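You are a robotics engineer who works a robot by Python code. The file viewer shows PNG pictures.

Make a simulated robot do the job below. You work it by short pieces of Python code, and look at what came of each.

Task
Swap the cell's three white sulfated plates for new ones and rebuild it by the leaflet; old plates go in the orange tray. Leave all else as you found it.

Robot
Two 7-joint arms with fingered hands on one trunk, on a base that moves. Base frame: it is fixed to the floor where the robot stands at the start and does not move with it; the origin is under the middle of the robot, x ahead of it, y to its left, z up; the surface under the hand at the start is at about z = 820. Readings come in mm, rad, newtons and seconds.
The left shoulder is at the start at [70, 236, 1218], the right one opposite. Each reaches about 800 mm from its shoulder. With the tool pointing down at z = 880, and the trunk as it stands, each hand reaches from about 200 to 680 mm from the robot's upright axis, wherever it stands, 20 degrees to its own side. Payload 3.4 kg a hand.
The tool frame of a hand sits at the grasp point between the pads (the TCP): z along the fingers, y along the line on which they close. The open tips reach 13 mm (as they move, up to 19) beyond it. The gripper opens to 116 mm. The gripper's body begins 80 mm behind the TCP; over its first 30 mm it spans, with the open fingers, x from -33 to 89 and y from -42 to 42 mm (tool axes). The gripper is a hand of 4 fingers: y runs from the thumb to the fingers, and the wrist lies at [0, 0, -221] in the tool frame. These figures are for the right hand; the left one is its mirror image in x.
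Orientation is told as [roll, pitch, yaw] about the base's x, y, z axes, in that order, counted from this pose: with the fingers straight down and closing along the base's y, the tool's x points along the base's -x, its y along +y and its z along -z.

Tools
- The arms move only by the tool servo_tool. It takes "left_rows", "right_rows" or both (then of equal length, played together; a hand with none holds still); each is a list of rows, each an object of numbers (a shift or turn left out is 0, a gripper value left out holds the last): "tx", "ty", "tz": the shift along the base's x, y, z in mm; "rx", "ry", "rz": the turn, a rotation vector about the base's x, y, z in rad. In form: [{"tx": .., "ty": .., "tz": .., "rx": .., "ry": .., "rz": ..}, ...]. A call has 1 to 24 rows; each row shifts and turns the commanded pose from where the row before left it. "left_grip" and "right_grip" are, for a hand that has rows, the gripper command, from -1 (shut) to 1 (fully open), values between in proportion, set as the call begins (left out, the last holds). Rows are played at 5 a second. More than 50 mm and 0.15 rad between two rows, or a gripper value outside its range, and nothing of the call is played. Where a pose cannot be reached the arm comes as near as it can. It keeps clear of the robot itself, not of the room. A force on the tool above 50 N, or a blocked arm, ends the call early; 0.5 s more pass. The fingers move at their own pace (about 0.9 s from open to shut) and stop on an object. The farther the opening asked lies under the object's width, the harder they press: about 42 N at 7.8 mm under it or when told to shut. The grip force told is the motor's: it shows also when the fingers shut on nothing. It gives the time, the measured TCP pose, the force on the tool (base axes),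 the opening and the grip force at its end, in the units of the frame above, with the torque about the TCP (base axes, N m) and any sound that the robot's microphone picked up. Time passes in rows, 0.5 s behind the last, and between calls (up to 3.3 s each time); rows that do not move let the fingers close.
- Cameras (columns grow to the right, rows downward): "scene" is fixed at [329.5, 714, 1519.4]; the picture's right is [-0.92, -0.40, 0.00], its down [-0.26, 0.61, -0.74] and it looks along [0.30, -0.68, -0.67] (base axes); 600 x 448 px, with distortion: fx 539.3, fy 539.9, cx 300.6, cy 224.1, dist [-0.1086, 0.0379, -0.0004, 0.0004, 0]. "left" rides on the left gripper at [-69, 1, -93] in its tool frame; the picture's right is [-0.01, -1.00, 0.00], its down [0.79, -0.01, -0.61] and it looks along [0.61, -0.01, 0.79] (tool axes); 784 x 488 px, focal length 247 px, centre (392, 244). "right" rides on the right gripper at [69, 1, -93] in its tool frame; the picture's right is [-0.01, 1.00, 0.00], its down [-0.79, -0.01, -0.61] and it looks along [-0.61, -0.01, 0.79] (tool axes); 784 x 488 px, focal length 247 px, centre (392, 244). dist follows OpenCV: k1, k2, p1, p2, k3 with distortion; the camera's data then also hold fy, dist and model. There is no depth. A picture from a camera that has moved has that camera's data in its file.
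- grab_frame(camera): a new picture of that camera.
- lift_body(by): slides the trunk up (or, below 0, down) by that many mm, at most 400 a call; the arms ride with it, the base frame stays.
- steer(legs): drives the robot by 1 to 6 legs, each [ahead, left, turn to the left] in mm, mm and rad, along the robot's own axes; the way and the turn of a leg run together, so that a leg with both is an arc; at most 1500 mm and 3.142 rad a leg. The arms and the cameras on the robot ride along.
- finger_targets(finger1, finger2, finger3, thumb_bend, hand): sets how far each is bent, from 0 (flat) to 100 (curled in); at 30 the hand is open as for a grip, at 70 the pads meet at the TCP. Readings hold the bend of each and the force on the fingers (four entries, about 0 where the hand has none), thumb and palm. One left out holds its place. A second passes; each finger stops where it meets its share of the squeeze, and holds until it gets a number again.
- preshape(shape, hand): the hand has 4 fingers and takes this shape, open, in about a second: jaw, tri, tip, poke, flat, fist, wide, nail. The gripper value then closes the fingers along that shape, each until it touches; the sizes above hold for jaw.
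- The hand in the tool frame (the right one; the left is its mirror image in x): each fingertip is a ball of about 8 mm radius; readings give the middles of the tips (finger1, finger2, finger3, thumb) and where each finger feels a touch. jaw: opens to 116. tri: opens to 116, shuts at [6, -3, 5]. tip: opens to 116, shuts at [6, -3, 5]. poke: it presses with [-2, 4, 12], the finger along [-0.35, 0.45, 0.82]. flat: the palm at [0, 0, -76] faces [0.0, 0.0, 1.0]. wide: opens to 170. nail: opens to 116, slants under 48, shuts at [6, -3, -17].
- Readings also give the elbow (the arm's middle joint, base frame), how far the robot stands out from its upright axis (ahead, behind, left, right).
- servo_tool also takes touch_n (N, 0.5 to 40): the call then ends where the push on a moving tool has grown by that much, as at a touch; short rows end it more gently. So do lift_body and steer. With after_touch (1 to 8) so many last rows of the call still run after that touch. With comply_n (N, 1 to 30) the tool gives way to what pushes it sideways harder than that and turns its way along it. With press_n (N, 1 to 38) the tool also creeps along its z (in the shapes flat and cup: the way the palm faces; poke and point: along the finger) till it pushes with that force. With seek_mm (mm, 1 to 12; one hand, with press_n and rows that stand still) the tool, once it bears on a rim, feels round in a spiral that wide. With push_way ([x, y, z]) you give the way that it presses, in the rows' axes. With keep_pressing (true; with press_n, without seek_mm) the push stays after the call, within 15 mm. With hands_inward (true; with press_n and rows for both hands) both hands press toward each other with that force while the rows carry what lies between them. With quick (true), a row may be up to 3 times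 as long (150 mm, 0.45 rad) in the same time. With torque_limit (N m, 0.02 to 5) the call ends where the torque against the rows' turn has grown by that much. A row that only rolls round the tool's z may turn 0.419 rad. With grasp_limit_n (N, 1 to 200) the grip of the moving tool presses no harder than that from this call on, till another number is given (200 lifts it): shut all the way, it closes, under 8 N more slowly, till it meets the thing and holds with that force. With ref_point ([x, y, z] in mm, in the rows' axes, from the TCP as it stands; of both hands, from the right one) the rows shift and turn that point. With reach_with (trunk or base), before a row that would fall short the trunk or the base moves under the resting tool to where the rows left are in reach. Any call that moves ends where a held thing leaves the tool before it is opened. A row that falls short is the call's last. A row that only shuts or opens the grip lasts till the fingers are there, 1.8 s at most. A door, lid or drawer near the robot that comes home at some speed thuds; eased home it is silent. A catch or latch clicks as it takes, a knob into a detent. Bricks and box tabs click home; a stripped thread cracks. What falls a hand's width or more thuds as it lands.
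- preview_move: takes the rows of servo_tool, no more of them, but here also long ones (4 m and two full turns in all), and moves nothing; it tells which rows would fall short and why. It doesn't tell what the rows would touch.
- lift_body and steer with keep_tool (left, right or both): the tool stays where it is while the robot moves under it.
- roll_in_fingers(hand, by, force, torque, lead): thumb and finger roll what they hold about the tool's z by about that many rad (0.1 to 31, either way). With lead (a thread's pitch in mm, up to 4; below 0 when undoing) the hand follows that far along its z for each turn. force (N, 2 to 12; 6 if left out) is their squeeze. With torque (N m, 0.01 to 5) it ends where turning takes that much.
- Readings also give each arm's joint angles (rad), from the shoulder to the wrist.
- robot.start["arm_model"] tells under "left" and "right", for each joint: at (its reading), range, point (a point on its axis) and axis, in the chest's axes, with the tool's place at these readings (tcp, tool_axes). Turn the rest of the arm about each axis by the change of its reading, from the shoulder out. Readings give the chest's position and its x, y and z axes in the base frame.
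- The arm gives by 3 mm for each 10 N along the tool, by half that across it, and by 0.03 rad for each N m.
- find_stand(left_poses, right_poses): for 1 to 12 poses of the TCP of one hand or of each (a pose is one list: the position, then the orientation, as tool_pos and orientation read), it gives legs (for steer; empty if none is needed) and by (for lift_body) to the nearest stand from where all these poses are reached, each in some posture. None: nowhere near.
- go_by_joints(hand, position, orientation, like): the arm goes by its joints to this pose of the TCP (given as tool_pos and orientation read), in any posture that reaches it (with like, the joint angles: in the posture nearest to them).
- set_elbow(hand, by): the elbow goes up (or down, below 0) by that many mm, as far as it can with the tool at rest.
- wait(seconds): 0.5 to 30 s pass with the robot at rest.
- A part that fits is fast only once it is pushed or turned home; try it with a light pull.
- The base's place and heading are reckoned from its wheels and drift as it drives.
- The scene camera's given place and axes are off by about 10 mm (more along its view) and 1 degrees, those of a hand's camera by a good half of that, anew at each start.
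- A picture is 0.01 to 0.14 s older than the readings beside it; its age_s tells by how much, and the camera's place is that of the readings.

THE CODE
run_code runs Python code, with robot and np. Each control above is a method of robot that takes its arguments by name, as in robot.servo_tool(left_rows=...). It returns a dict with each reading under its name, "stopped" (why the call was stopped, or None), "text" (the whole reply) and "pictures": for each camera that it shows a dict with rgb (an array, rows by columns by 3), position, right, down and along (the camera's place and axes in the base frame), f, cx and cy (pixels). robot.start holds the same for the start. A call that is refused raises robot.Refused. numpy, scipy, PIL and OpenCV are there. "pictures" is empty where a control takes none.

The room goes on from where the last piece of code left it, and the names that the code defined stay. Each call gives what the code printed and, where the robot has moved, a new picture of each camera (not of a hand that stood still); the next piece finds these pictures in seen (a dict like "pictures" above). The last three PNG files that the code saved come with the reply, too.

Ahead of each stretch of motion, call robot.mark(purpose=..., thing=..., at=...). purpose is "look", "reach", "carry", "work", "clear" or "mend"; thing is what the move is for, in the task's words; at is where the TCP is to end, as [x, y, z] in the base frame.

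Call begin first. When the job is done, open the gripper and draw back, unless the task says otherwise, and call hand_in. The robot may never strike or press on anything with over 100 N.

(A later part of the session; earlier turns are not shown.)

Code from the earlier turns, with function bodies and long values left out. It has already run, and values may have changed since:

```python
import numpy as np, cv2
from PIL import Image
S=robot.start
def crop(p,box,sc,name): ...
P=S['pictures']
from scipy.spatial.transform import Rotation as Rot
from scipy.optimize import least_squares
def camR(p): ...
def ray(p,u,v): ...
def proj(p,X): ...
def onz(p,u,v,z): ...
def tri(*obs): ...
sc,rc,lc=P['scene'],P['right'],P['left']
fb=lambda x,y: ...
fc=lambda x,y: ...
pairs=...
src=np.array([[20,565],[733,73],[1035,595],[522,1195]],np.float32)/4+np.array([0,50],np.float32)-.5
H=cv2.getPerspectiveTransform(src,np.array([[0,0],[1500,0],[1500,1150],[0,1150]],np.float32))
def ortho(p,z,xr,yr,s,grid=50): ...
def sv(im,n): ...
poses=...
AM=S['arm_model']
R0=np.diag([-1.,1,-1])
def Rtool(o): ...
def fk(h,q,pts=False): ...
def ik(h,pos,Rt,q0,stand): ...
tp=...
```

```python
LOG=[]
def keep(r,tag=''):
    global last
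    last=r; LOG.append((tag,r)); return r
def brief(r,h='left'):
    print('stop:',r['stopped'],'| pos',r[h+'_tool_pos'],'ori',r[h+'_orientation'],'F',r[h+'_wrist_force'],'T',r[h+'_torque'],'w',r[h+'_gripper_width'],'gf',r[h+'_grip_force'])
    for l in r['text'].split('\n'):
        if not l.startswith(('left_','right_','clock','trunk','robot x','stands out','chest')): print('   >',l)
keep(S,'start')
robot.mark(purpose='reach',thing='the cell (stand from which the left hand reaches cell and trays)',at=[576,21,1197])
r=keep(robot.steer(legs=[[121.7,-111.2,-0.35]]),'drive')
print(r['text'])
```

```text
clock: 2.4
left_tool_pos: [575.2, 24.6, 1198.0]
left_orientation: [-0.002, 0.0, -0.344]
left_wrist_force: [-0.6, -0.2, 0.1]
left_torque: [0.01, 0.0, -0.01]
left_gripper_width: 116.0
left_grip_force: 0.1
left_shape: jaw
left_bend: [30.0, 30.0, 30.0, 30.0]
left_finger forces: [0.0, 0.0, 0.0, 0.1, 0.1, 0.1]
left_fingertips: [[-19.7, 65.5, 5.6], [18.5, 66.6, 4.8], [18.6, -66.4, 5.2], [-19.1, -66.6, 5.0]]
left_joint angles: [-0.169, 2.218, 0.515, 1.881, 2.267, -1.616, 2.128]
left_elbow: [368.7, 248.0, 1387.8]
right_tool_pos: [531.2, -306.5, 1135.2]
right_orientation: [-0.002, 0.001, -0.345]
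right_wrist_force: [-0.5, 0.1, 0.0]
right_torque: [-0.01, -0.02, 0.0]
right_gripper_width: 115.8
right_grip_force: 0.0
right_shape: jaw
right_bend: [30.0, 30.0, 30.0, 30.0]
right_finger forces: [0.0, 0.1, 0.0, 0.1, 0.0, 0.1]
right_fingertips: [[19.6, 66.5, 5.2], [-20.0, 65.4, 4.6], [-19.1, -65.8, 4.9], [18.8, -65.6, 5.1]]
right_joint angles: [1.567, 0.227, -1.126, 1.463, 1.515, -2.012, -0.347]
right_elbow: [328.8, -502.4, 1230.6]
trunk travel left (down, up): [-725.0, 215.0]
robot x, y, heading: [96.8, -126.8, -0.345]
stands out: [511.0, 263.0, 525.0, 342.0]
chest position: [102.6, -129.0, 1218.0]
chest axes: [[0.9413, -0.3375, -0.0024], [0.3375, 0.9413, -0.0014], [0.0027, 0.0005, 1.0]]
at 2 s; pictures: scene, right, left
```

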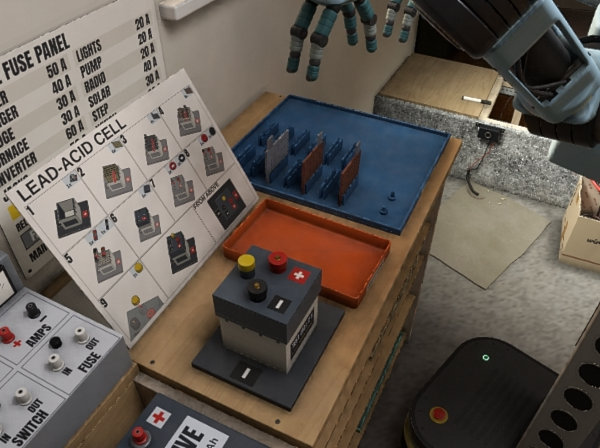

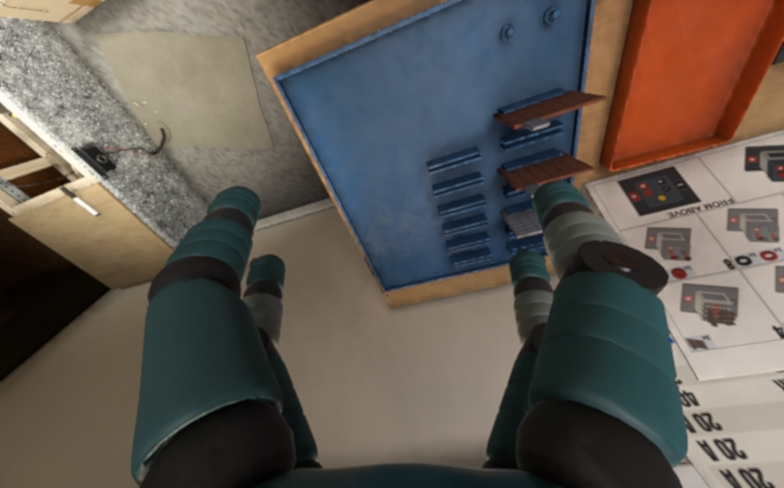

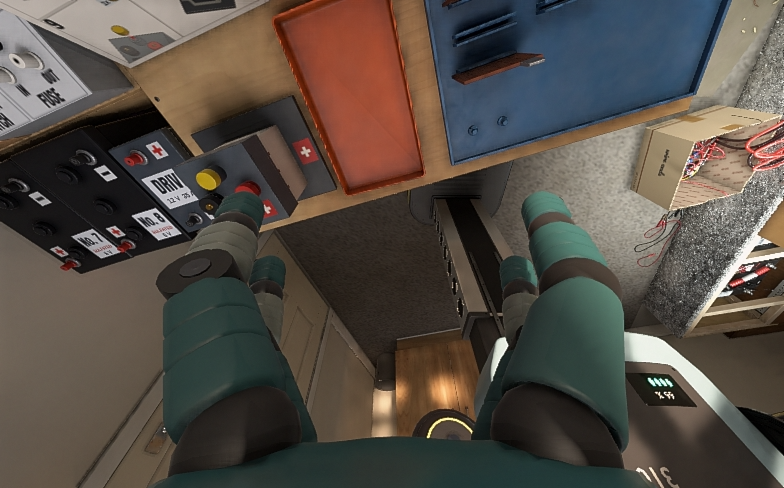

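```python
def cur(h='left'): return np.array(last[h+'_tool_pos'],float),Rtool(last[h+'_orientation'])
def seg(p0,Ra,p1,Rb,step=45,rstep=.14,n=None,ease=True):
    dv=Rot.from_matrix(Rb@Ra.T).as_rotvec(); dp=np.array(p1,float)-p0
    if n is None: n=int(max(1,np.ceil(np.linalg.norm(dp)/step),np.ceil(np.linalg.norm(dv)/rstep)))
    return [dict(tx=float(dp[0]/n),ty=float(dp[1]/n),tz=float(dp[2]/n),rx=float(dv[0]/n),ry=float(dv[1]/n),rz=float(dv[2]/n)) for _ in range(n)]
def rows_to(wps,h='left',start=None):
    p,R=start if start is not None else cur(h); rows=[]
    for w in wps:
        p1=np.array(w[0],float); R1=R if w[1] is None else (Rtool([0,0,w[1]]) if np.isscalar(w[1]) else (np.array(w[1]) if np.ndim(w[1])==2 else Rtool(w[1])))
        rows+=seg(p,R,p1,R1,step=w[2] if len(w)>2 else 45); p,R=p1,R1
    return rows
G=lambda w: float(np.clip(w/58-1,-1,1))
YB=-0.033   # bench heading
Y9=YB-np.pi/2
lr=rows_to([([566,285,1085],Y9)])
print(len(lr),robot.preview_move(left_rows=lr)['text'])
rr=seg(*cur('right'),[350,-590,1135],cur('right')[1],n=len(lr))
print(robot.preview_move(right_rows=rr)['text'])
t=rows_to([([566,300,1085],Y9,4000)]); 
for wps in ([([566,300,1085],Y9),([566,300,980],Y9)],):
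    print(robot.preview_move(left_rows=rows_to(wps))['text'])
L1=last['pictures']['left'];R1=last['pictures']['right']
crop(L1,(150,70,360,240),6,'a.png'); crop(L1,(410,0,620,170),6,'b.png'); crop(R1,(410,0,640,280),5,'c.png')
```

```text
9 every row is in reach
left fingertips at the last pose, as now bent (base frame): [[630.0, 264.0, 1080.0], [632.0, 301.0, 1080.0], [500.0, 306.0, 1080.0], [499.0, 268.0, 1080.0]]
every row is in reach
right fingertips at the last pose, as now bent (base frame): [[353.0, -523.0, 1131.0], [389.0, -536.0, 1131.0], [344.0, -660.0, 1131.0], [308.0, -647.0, 1131.0]]
every row is in reach
left fingertips at the last pose, as now bent (base frame): [[630.0, 279.0, 975.0], [632.0, 317.0, 975.0], [500.0, 321.0, 975.0], [499.0, 283.0, 975.0]]
Traceback (most recent call last):
  File "code6", line 23, in <module>
    L1=last['pictures']['left'];R1=last['pictures']['right']
       ~~~~~~~~~~~~~~~~^^^^^^^^
KeyError: 'left'
at 2 s; pictures: scene
```

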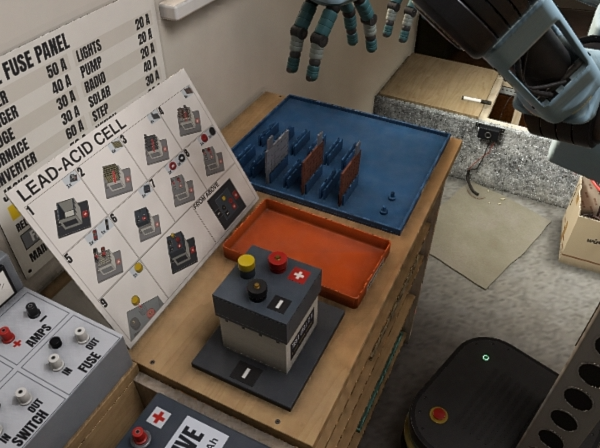

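```python
print(seen.keys(), last['pictures'].keys())
def grab(c):
    g=robot.grab_frame(camera=c); return g['pictures'][c]
PIC={}
def snap(name,cams=('left',)):
    for c in cams:
        p=dict(grab(c))
        if c!='scene': p['tp']=np.array(last[c+'_tool_pos'],float); p['tR']=Rtool(last[c+'_orientation']); p['tips']=np.array(last[c+'_fingertips'])
        PIC[name+('' if c=='left' else '_'+c)]=p
    return PIC.get(name)
snap('drive',('left','right','scene'))
L1=PIC['drive'];R1=PIC['drive_right']
print({k:v for k,v in L1.items() if k!='rgb'})
crop(L1,(150,70,360,240),6,'a.png'); crop(L1,(410,0,620,170),6,'b.png'); crop(R1,(410,0,640,280),5,'c.png')
```

```text
dict_keys(['scene', 'right', 'left']) dict_keys([])
{'position': array([ 641.2,    3.7, 1291.6]), 'right': array([-0.33, -0.94,  0.  ]), 'down': array([-0.75,  0.26,  0.61]), 'along': array([-0.57,  0.2 , -0.79]), 'f': 246.8, 'cx': 392.0, 'cy': 244.0, 'age_s': 0.094, 'tp': array([ 575.2,   24.6, 1198. ]), 'tR': array([[-0.94,  0.34, -0.  ],
       [ 0.34,  0.94, -0.  ],
       [-0.  , -0.  , -1.  ]]), 'tips': array([[-19.7,  65.5,   5.6],
       [ 18.5,  66.6,   4.8],
       [ 18.6, -66.4,   5.2],
       [-19.1, -66.6,   5. ]])}
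at 2 s; pictures: a.png, b.png, c.png
```

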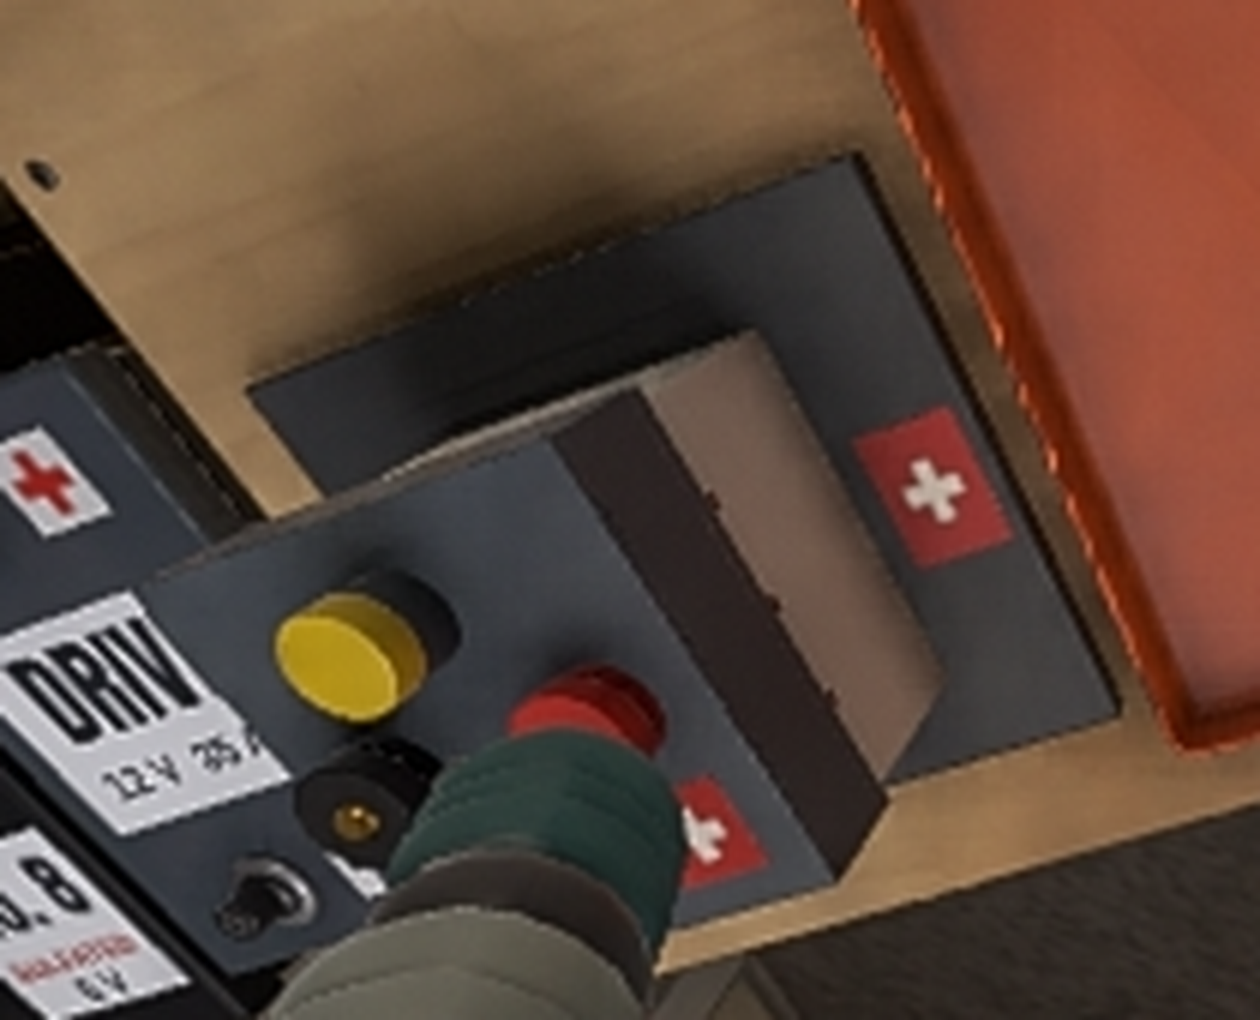

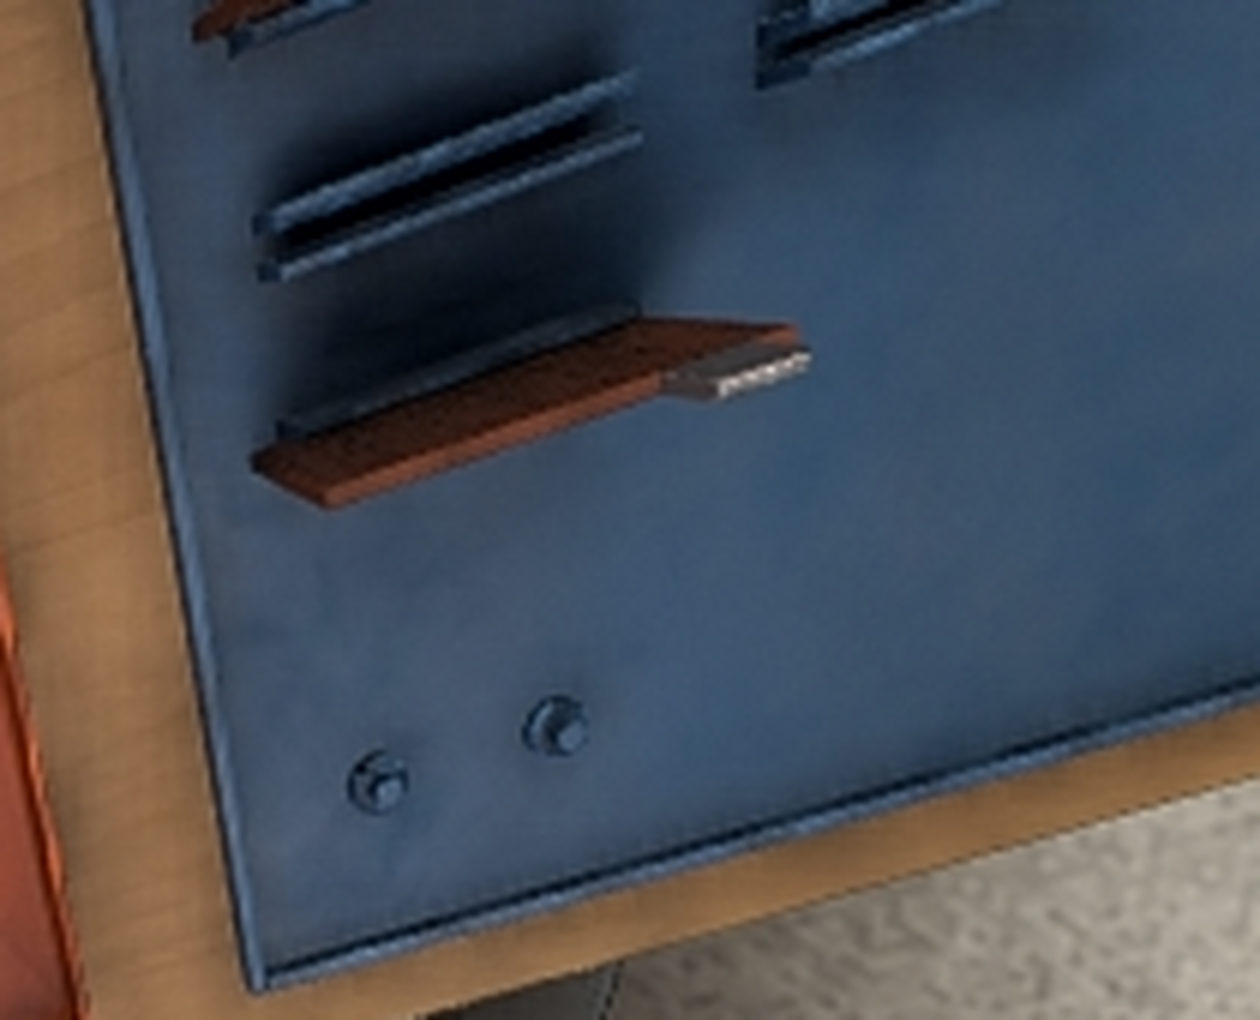

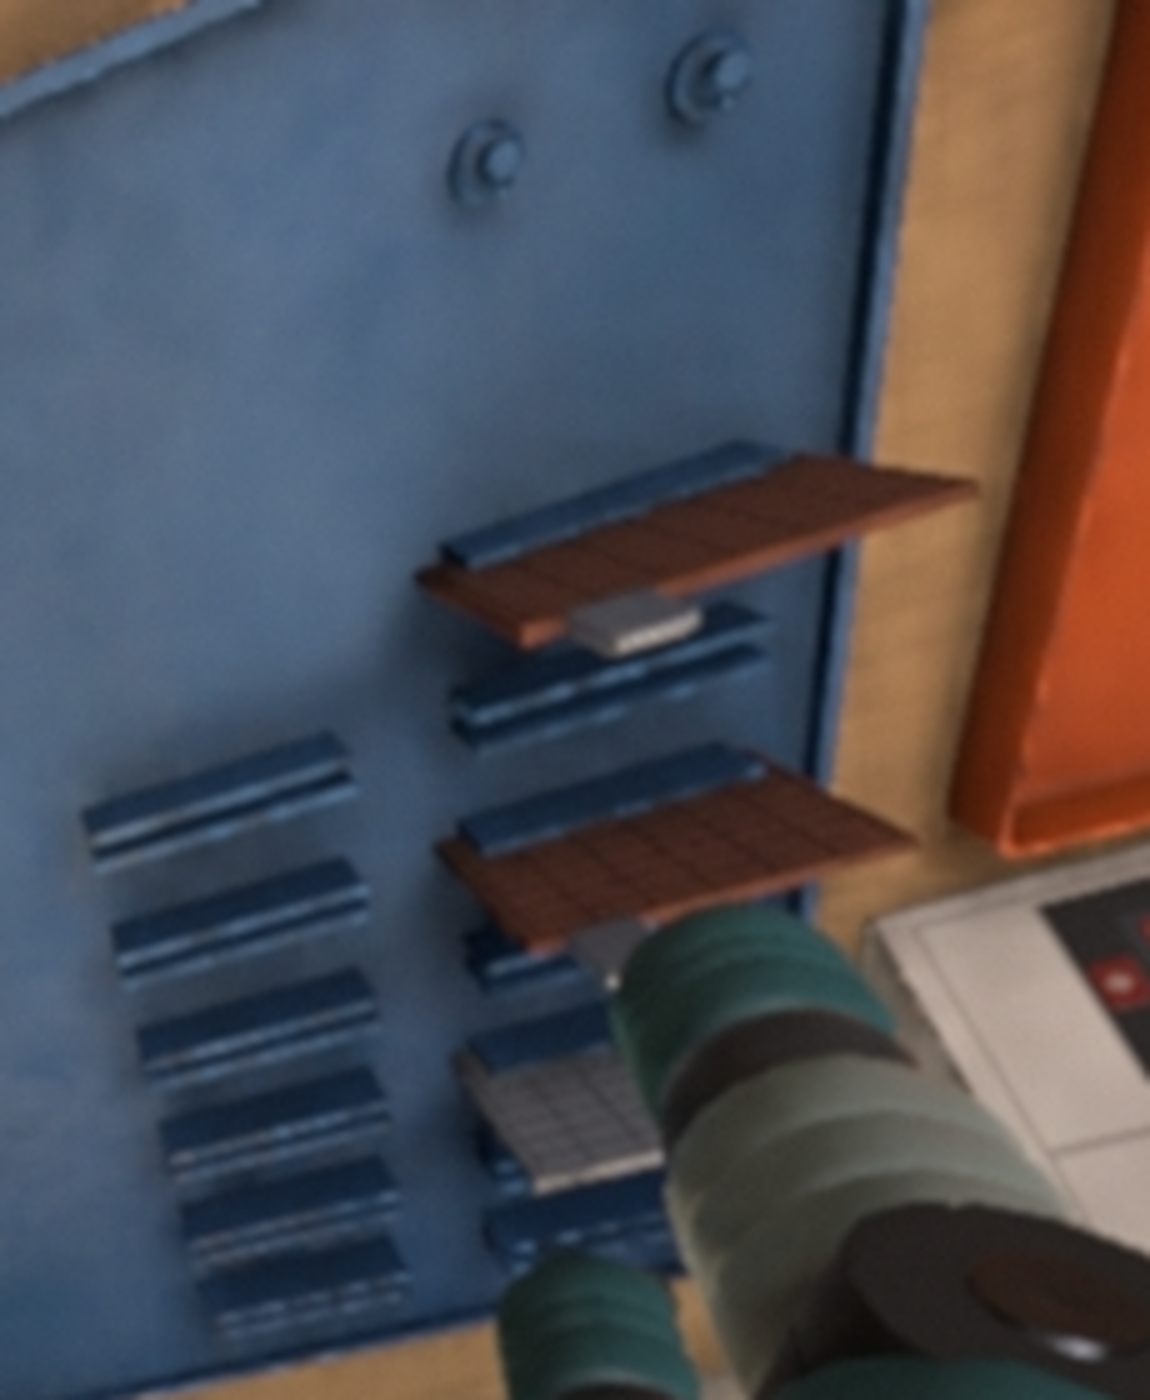

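```python
robot.mark(purpose='reach',thing='black terminal nut',at=[566,290,1075])
r=keep(robot.preshape(shape='tip',hand='left'))
print(r['left_fingertips'],r['left_bend'])
lr=rows_to([([566,290,1075],Y9)])
rr=seg(*cur('right'),[350,-590,1135],cur('right')[1],n=len(lr))
r=keep(robot.servo_tool(left_rows=lr,right_rows=rr,left_grip=G(52)))
print(r['text'])
p=snap('c1',('left','scene'))
crop(p,(220,20,570,320),4,'a.png')
```

```text
[[-19.7, 65.5, 5.6], [18.5, 66.6, 4.8], [18.6, -66.4, 5.2], [-19.1, -66.6, 5.0]] [30.0, 30.0, 30.0, 30.0]
clock: 6.5
left_tool_pos: [566.2, 289.3, 1074.3]
left_orientation: [0.003, 0.0, -1.608]
left_wrist_force: [0.5, 0.3, 0.3]
left_torque: [-0.02, -0.01, 0.03]
left_gripper_width: 51.6
left_grip_force: 0.0
left_shape: tip
left_bend: [52.0, 52.0, 52.0, 52.0]
left_finger forces: [0.0, 0.1, 0.0, 0.0, 0.0, 0.0]
left_fingertips: [[-19.1, 33.9, 5.1], [19.3, 34.3, 5.4], [18.5, -33.8, 5.6], [-18.5, -33.1, 4.8]]
left_joint angles: [0.883, 2.061, -0.897, 1.843, 1.874, -1.527, 0.188]
left_elbow: [258.4, 332.4, 1299.7]
right_tool_pos: [350.6, -591.3, 1135.3]
right_orientation: [-0.002, 0.001, -0.345]
right_wrist_force: [-0.4, -0.5, -0.4]
right_torque: [-0.04, 0.01, 0.01]
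right_gripper_width: 115.8
right_grip_force: 0.0
right_shape: jaw
right_bend: [30.0, 30.0, 30.0, 30.0]
right_finger forces: [0.0, 0.0, 0.0, 0.0, 0.0, 0.0]
right_fingertips: [[19.6, 66.5, 5.2], [-20.0, 65.4, 4.6], [-19.1, -65.8, 4.9], [18.8, -65.6, 5.1]]
right_joint angles: [1.817, 1.367, -1.384, 1.97, 1.792, -1.943, -0.92]
right_elbow: [72.2, -649.3, 1239.5]
left joints allow a turn about the tool's z of: [3.142, -3.142]
right joints allow a turn about the tool's z of: [3.84, -2.094]
trunk travel left (down, up): [-725.0, 215.0]
robot x, y, heading: [96.8, -126.8, -0.345]
stands out: [441.0, 263.0, 599.0, 563.0]
chest position: [101.3, -129.4, 1216.4]
chest axes: [[0.9413, -0.3376, -0.0015], [0.3376, 0.9413, -0.0004], [0.0016, -0.0001, 1.0]]
at 6 s; pictures: scene, right, left, a.png
```

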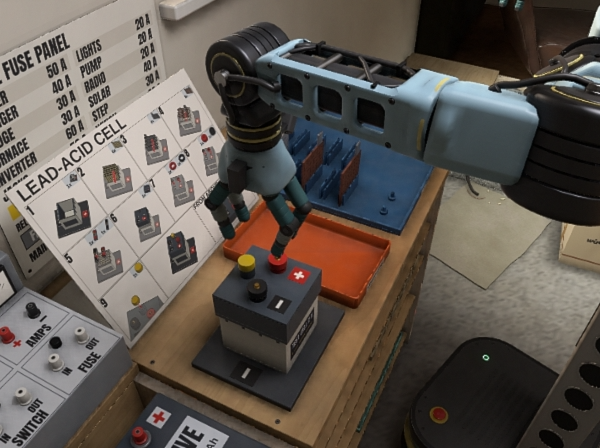

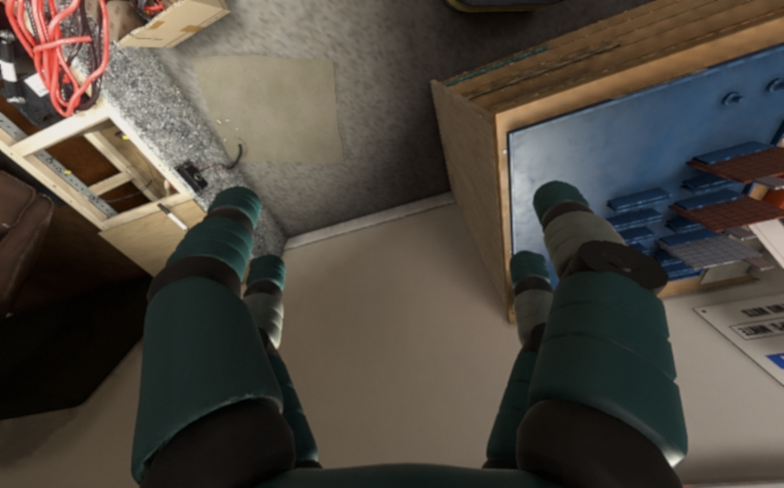

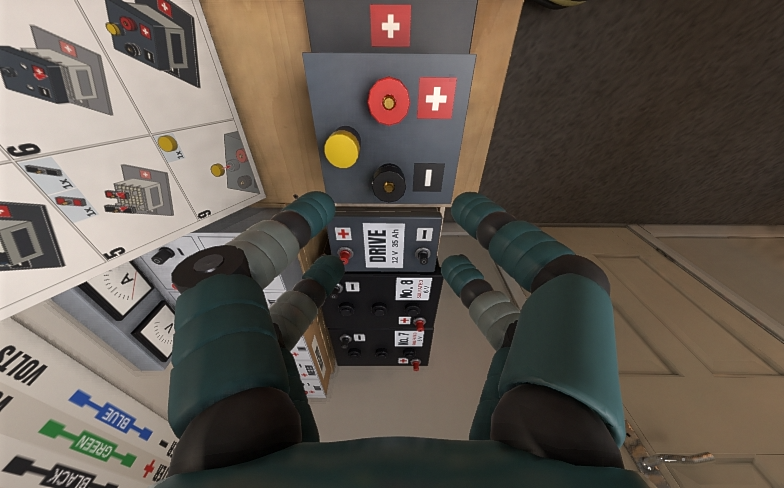

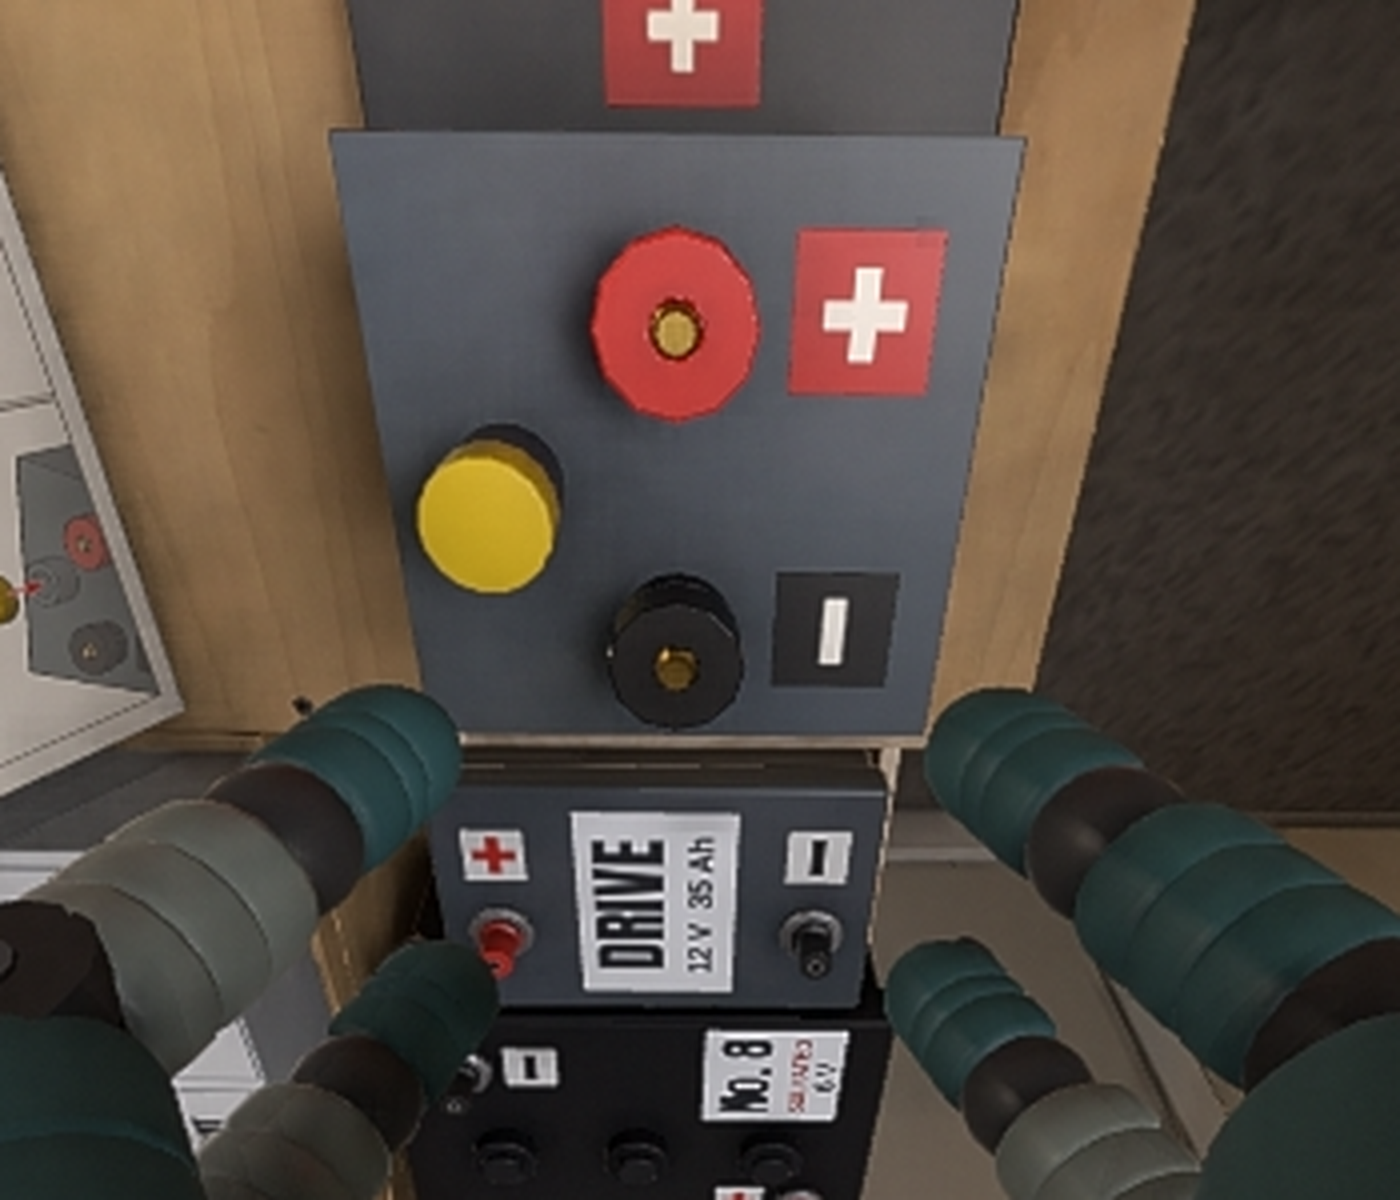

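```python
def cf(box,s): return lambda x,y:(box[0]+x/s-.5,box[1]+y/s-.5)
OBS={}
def add(view,box,s,d):
    f=cf(box,s); OBS.setdefault(view,{}).update({k:f(*v) for k,v in d.items()})
add('c1',(220,20),4,{'lid_br':(330,129),'lid_fr':(1026,140),'lid_fl':(925,735),'plus_lid':(865,315),'minus':(832,631),'rpost':(675,333),'bpost':(676,670),'cap':(486,523),'plus_base':(683,28),
 'pb_c1':(607,104),'pb_c2':(759,106),'pl_c1':(949,232),'pl_c2':(927,395),'screw2':(301,706)})
add('drive',(150,70),6,{'lid_br':(549,438),'lid_fr':(838,882),'plus_lid':(702,836),'bpost':(352,822),'cap':(336,668),'plus_base':(934,489),'pb_c1':(853,439),'pb_c2':(921,569),'pl_c1':(769,865),'screw2':(42,175)})
CAL=np.zeros(6)
def fix(p,cal=None):
    cal=CAL if cal is None else cal
    R=camR(p); R2=Rot.from_rotvec(cal[3:]).as_matrix()@R
    q=dict(p); q['position']=p['position']+R.T@cal[:3]; q['right'],q['down'],q['along']=R2; return q
def V(n): return fix(PIC[n])
for k in OBS['c1']:
    if k in OBS['drive']: print(k,tri((PIC['c1'],*OBS['c1'][k]),(PIC['drive'],*OBS['drive'][k])))
p=PIC['c1']
print('cam in tool',p['tR'].T@(p['position']-p['tp']), camR(p)@p['tR'])
tipsW=p['tp']+p['tips']@p['tR'].T
im=cv2.resize(p['rgb'],None,fx=4,fy=4,interpolation=cv2.INTER_CUBIC)
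for t in tipsW:
    u,v=proj(p,t)[0]; d=(t-p['position'])@camR(p)[2]; cv2.circle(im,(int(u*4+2),int(v*4+2)),int(4*247*8/d),(255,255,0),1)
sv(im[680:1280,1080:2080],'a.png')
crop(PIC['c1_scene'],(210,220,340,340),9,'b.png')
crop(p,(0,0,280,300),4.5,'c.png')
```

```text
lid_br (array([622.3, 216. , 960.6]), [1.7, 1.7])
lid_fr (array([506.5, 221.1, 957.7]), [1.9, 1.9])
plus_lid (array([531.1, 245.2, 959.7]), [2.7, 2.7])
bpost (array([568.3, 301.6, 985.3]), [1.6, 1.6])
cap (array([600.2, 270.8, 991.6]), [1.3, 1.3])
plus_base (array([564.6, 196.4, 835. ]), [1.8, 1.8])
pb_c1 (array([585.1, 210.9, 836.2]), [1.6, 1.6])
pb_c2 (array([545.2, 212.4, 836.5]), [1.9, 1.9])
pl_c1 (array([518.1, 233.3, 960.5]), [2.1, 2.1])
screw2 (array([714.6, 382.6, 829.6]), [1.0, 1.0])
cam in tool [-68.73   0.63 -92.3 ] [[-0.01 -1.    0.  ]
 [ 0.8  -0.01 -0.61]
 [ 0.61 -0.01  0.8 ]]
at 6 s; pictures: a.png, b.png, c.png
```

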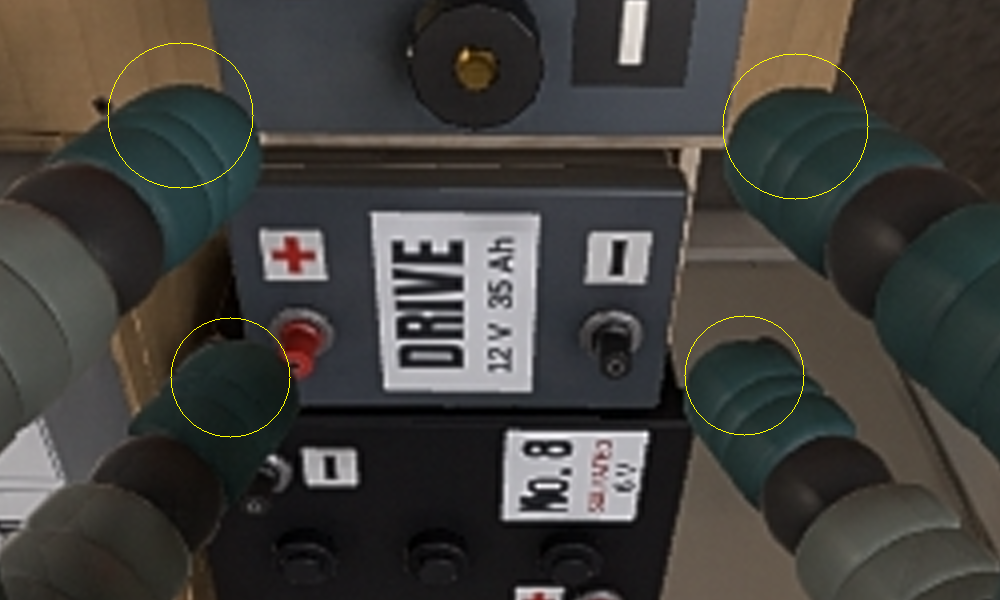

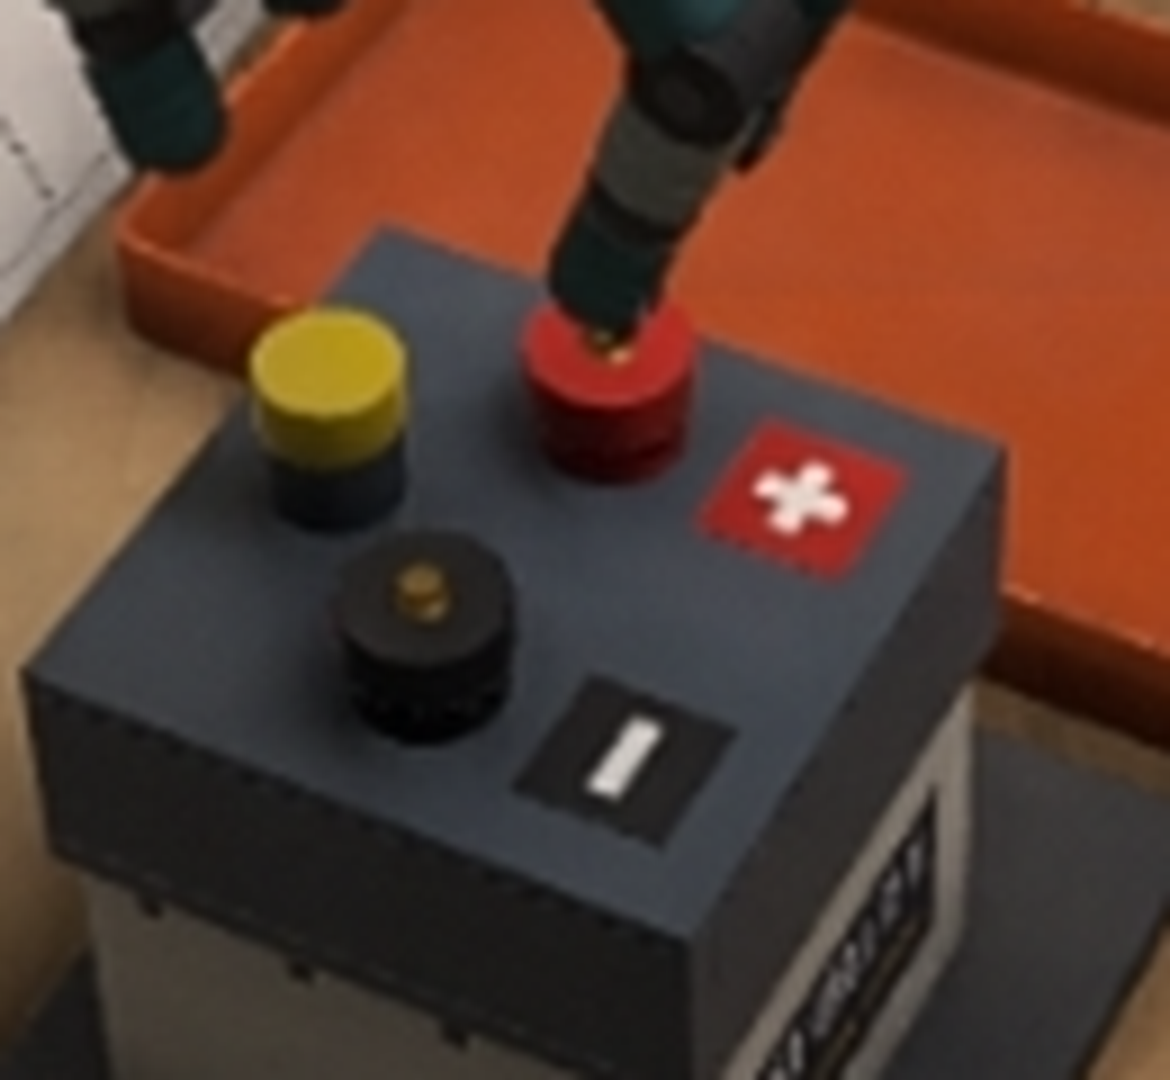

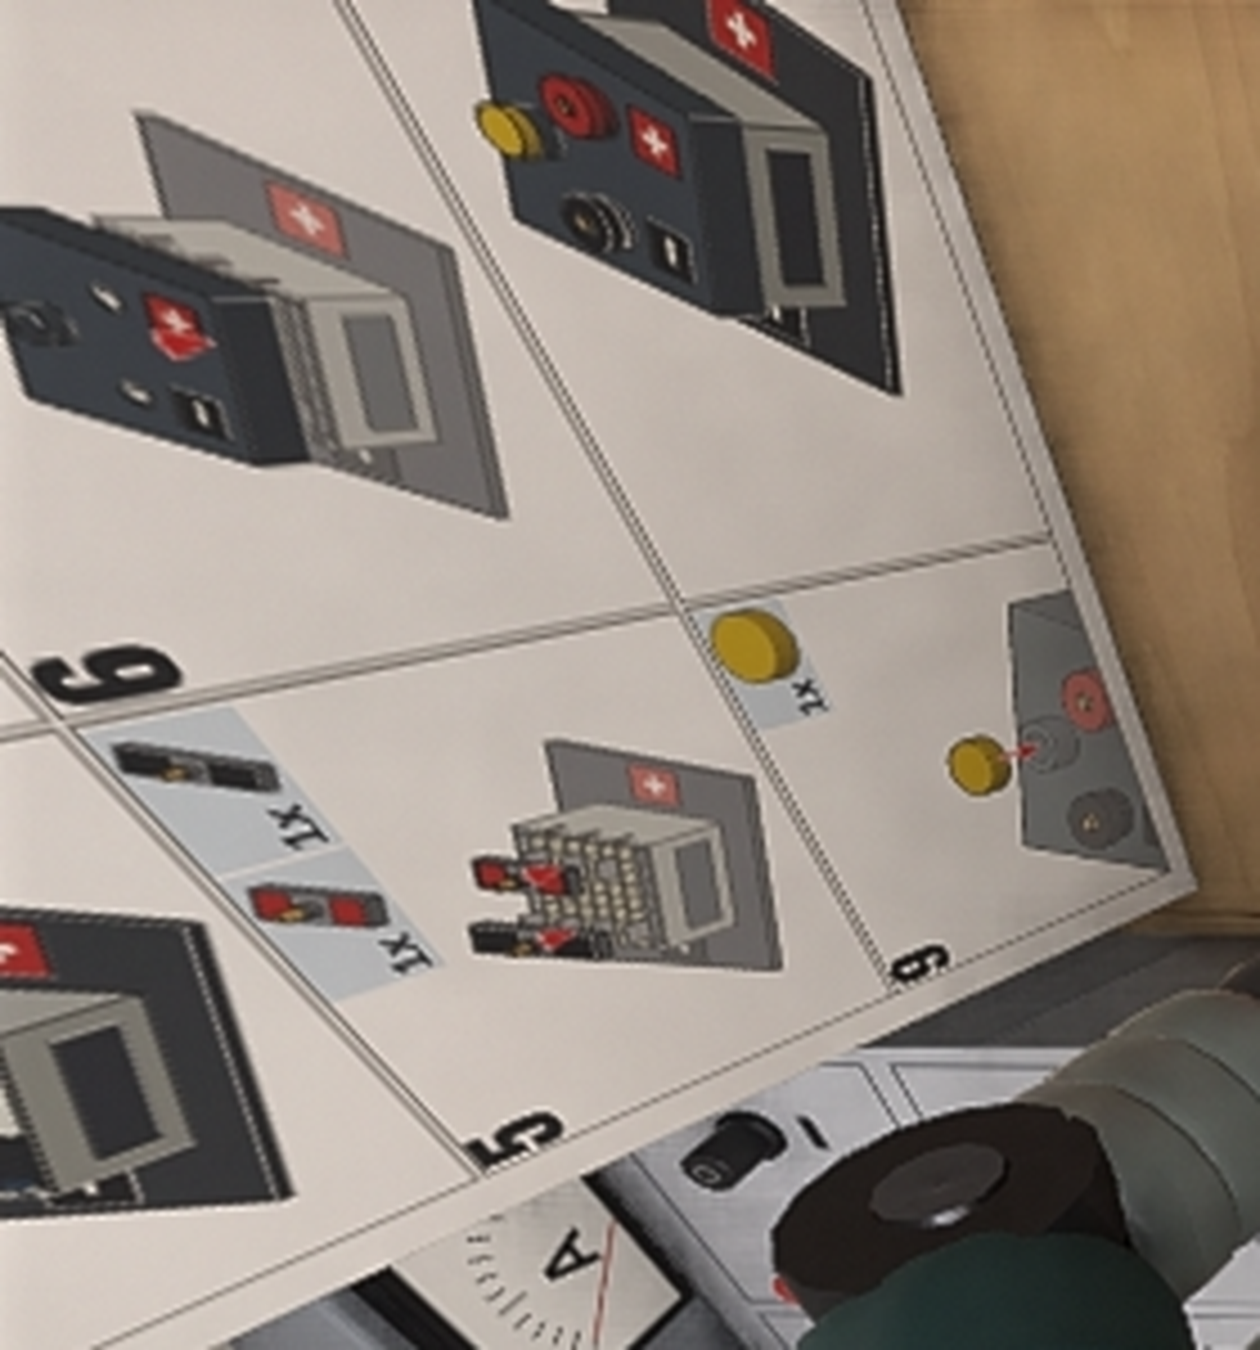

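```python
TIP={}
f=cf((270,170),4)
TIP['c1']=[([-19,33.8,5.3],f(190,157)),([-19,-33.8,5.3],f(796,160)),([19,33.8,5.3],f(240,399)),([19,-33.8,5.3],f(745,400))]
PTS={}
def BA(verbose=True,tipw=1.0,show=None):
    global CAL
    names=sorted({k for v in OBS for k in OBS[v] if sum(k in OBS[w] for w in OBS)>1})
    views=[v for v in PIC if (v in OBS or v in TIP)]
    X0=[tri(*[(V(v),*OBS[v][k]) for v in OBS if k in OBS[v]])[0] for k in names]
    nv=len(views)
    def res(x,lab=None):
        cal=x[:6]; dv=x[6:6+6*nv].reshape(-1,6); X=x[6+6*nv:].reshape(-1,3); out=[cal[:3]/4,cal[3:]/.01,(dv[:,:3]/.35).ravel(),(dv[:,3:]/.0018).ravel()]
        for i,v in enumerate(views):
            p=fix(PIC[v],cal)
            # pose noise of the reading (about the TCP)
            Rn=Rot.from_rotvec(dv[i,3:]).as_matrix(); q=dict(p); q['position']=p['tp']+dv[i,:3]+Rn@(p['position']-p['tp'])
            q['right'],q['down'],q['along']=(Rn@np.array([p['right'],p['down'],p['along']]).T).T
            ks=[k for k in OBS.get(v,{}) if k in names]
            if ks:
                e=proj(q,X[[names.index(k) for k in ks]])-np.array([OBS[v][k] for k in ks]); out.append(e.ravel()/.45)
                if lab is not None: lab+= [(v,k,ee.round(1)) for k,ee in zip(ks,e) if np.abs(ee).max()>1.0]
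            for t,uv in TIP.get(v,[]):
                e=proj(p,p['tp']+p['tR']@np.array(t))[0]-uv; out.append(e*tipw/1.2)
                if lab is not None: lab.append((v,str(t),e.round(1)))
        return np.concatenate(out)
    r=least_squares(res,np.r_[CAL,np.zeros(6*nv),np.ravel(X0)],loss='soft_l1',f_scale=2.)
    CAL=r.x[:6]; PTS.update(zip(names,r.x[6+6*nv:].reshape(-1,3)))
    C=np.linalg.inv(r.jac.T@r.jac); sd=np.sqrt(np.diag(C))
    if verbose:
        print('CAL',CAL[:3],np.degrees(CAL[3:]),'sd',sd[:3],np.degrees(sd[3:6]))
        lab=[];res(r.x,lab); print(lab)
        for i,k in enumerate(names):
            if show is None or k in show: print(k,PTS[k].round(1),sd[6+6*nv+3*i:9+6*nv+3*i].round(1))
BA()
p=V('c1')
print('red',onz(p,*OBS['c1']['rpost'],PTS['bpost'][2]))
f=cf((220,20),4)
for z in (978,980,982): print(z,onz(p,*f(592,330),z),onz(p,*f(760,330),z),onz(p,*f(676,225),z),onz(p,*f(676,422),z))
```

```text
CAL [-1.09 -3.84 -2.33] [ 0.08 -0.36 -0.22] sd [0.55 0.51 0.91] [0.18 0.21 0.22]
[('c1', '[-19, 33.8, 5.3]', array([ 0.2, -1. ])), ('c1', '[-19, -33.8, 5.3]', array([ 0.3, -0.9])), ('c1', '[19, 33.8, 5.3]', array([0. , 0.9])), ('c1', '[19, -33.8, 5.3]', array([-0.9,  1. ]))]
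bpost [569.5 300.4 980.5] [0.6 1.5 2.8]
cap [601.8 268.4 987.8] [0.6 1.  2.2]
lid_br [624.  212.7 958.1] [0.6 0.7 2. ]
lid_fr [508.  217.3 957.7] [1.  0.9 2.2]
pb_c1 [585.6 207.5 832.3] [1.  1.  3.4]
pb_c2 [545.5 209.  833.3] [1.2 1.1 3.4]
pl_c1 [519.5 229.7 959.8] [0.9 0.9 2.3]
plus_base [565.  192.9 831.7] [1.1 1.  3.3]
plus_lid [532.6 242.1 957.8] [0.9 1.  2.6]
screw2 [717.3 383.5 820. ] [1.4 2.3 4.4]
red [567.42 240.94 980.52]
978 [581.25 240.46 978.  ] [553.28 241.23 978.  ] [566.75 226.38 978.  ] [567.77 254.93 978.  ]
980 [581.08 240.2  980.  ] [553.4  240.97 980.  ] [566.73 226.27 980.  ] [567.74 254.52 980.  ]
982 [580.91 239.94 982.  ] [553.52 240.7  982.  ] [566.71 226.16 982.  ] [567.71 254.11 982.  ]
at 6 s; pictures: none, as the robot has not moved
```

```python
def mv(wps,grip=None,h='left',tag='',show=True,extra=None,**kw):
    rows=rows_to(wps,h)+(extra or [])
    a={h+'_rows':rows}
    if grip is not None: a[h+'_grip']=grip
    r=keep(robot.servo_tool(**a,**kw),tag)
    if show: brief(r,h)
    return r
robot.mark(purpose='reach',thing='black terminal nut',at=[569,300,968])
r=mv([([569.3,300,1012],Y9,25)],grip=G(24))
print(r['left_fingertips'],r['left_bend'])
p=snap('c2',('left','scene'))
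crop(p,(242,20,542,320),4.5,'a.png')
crop(PIC['c2_scene'],(190,170,340,340),7,'b.png')
```

```text
stop: None | pos [569.2, 301.3, 1012.4] ori [-0.002, 0.0, -1.6] F [0.1, -0.2, -0.6] T [-0.04, 0.01, 0.0] w 24.4 gf 0.1
   > left joints allow a turn about the tool's z of: [3.142, -3.316]
[[-19.3, 20.0, 4.8], [19.1, 18.2, 5.8], [19.7, -20.1, 5.0], [-19.0, -20.1, 5.4]] [62.0, 62.0, 62.0, 61.0]
at 8 s; pictures: scene, left, a.png, b.png
```

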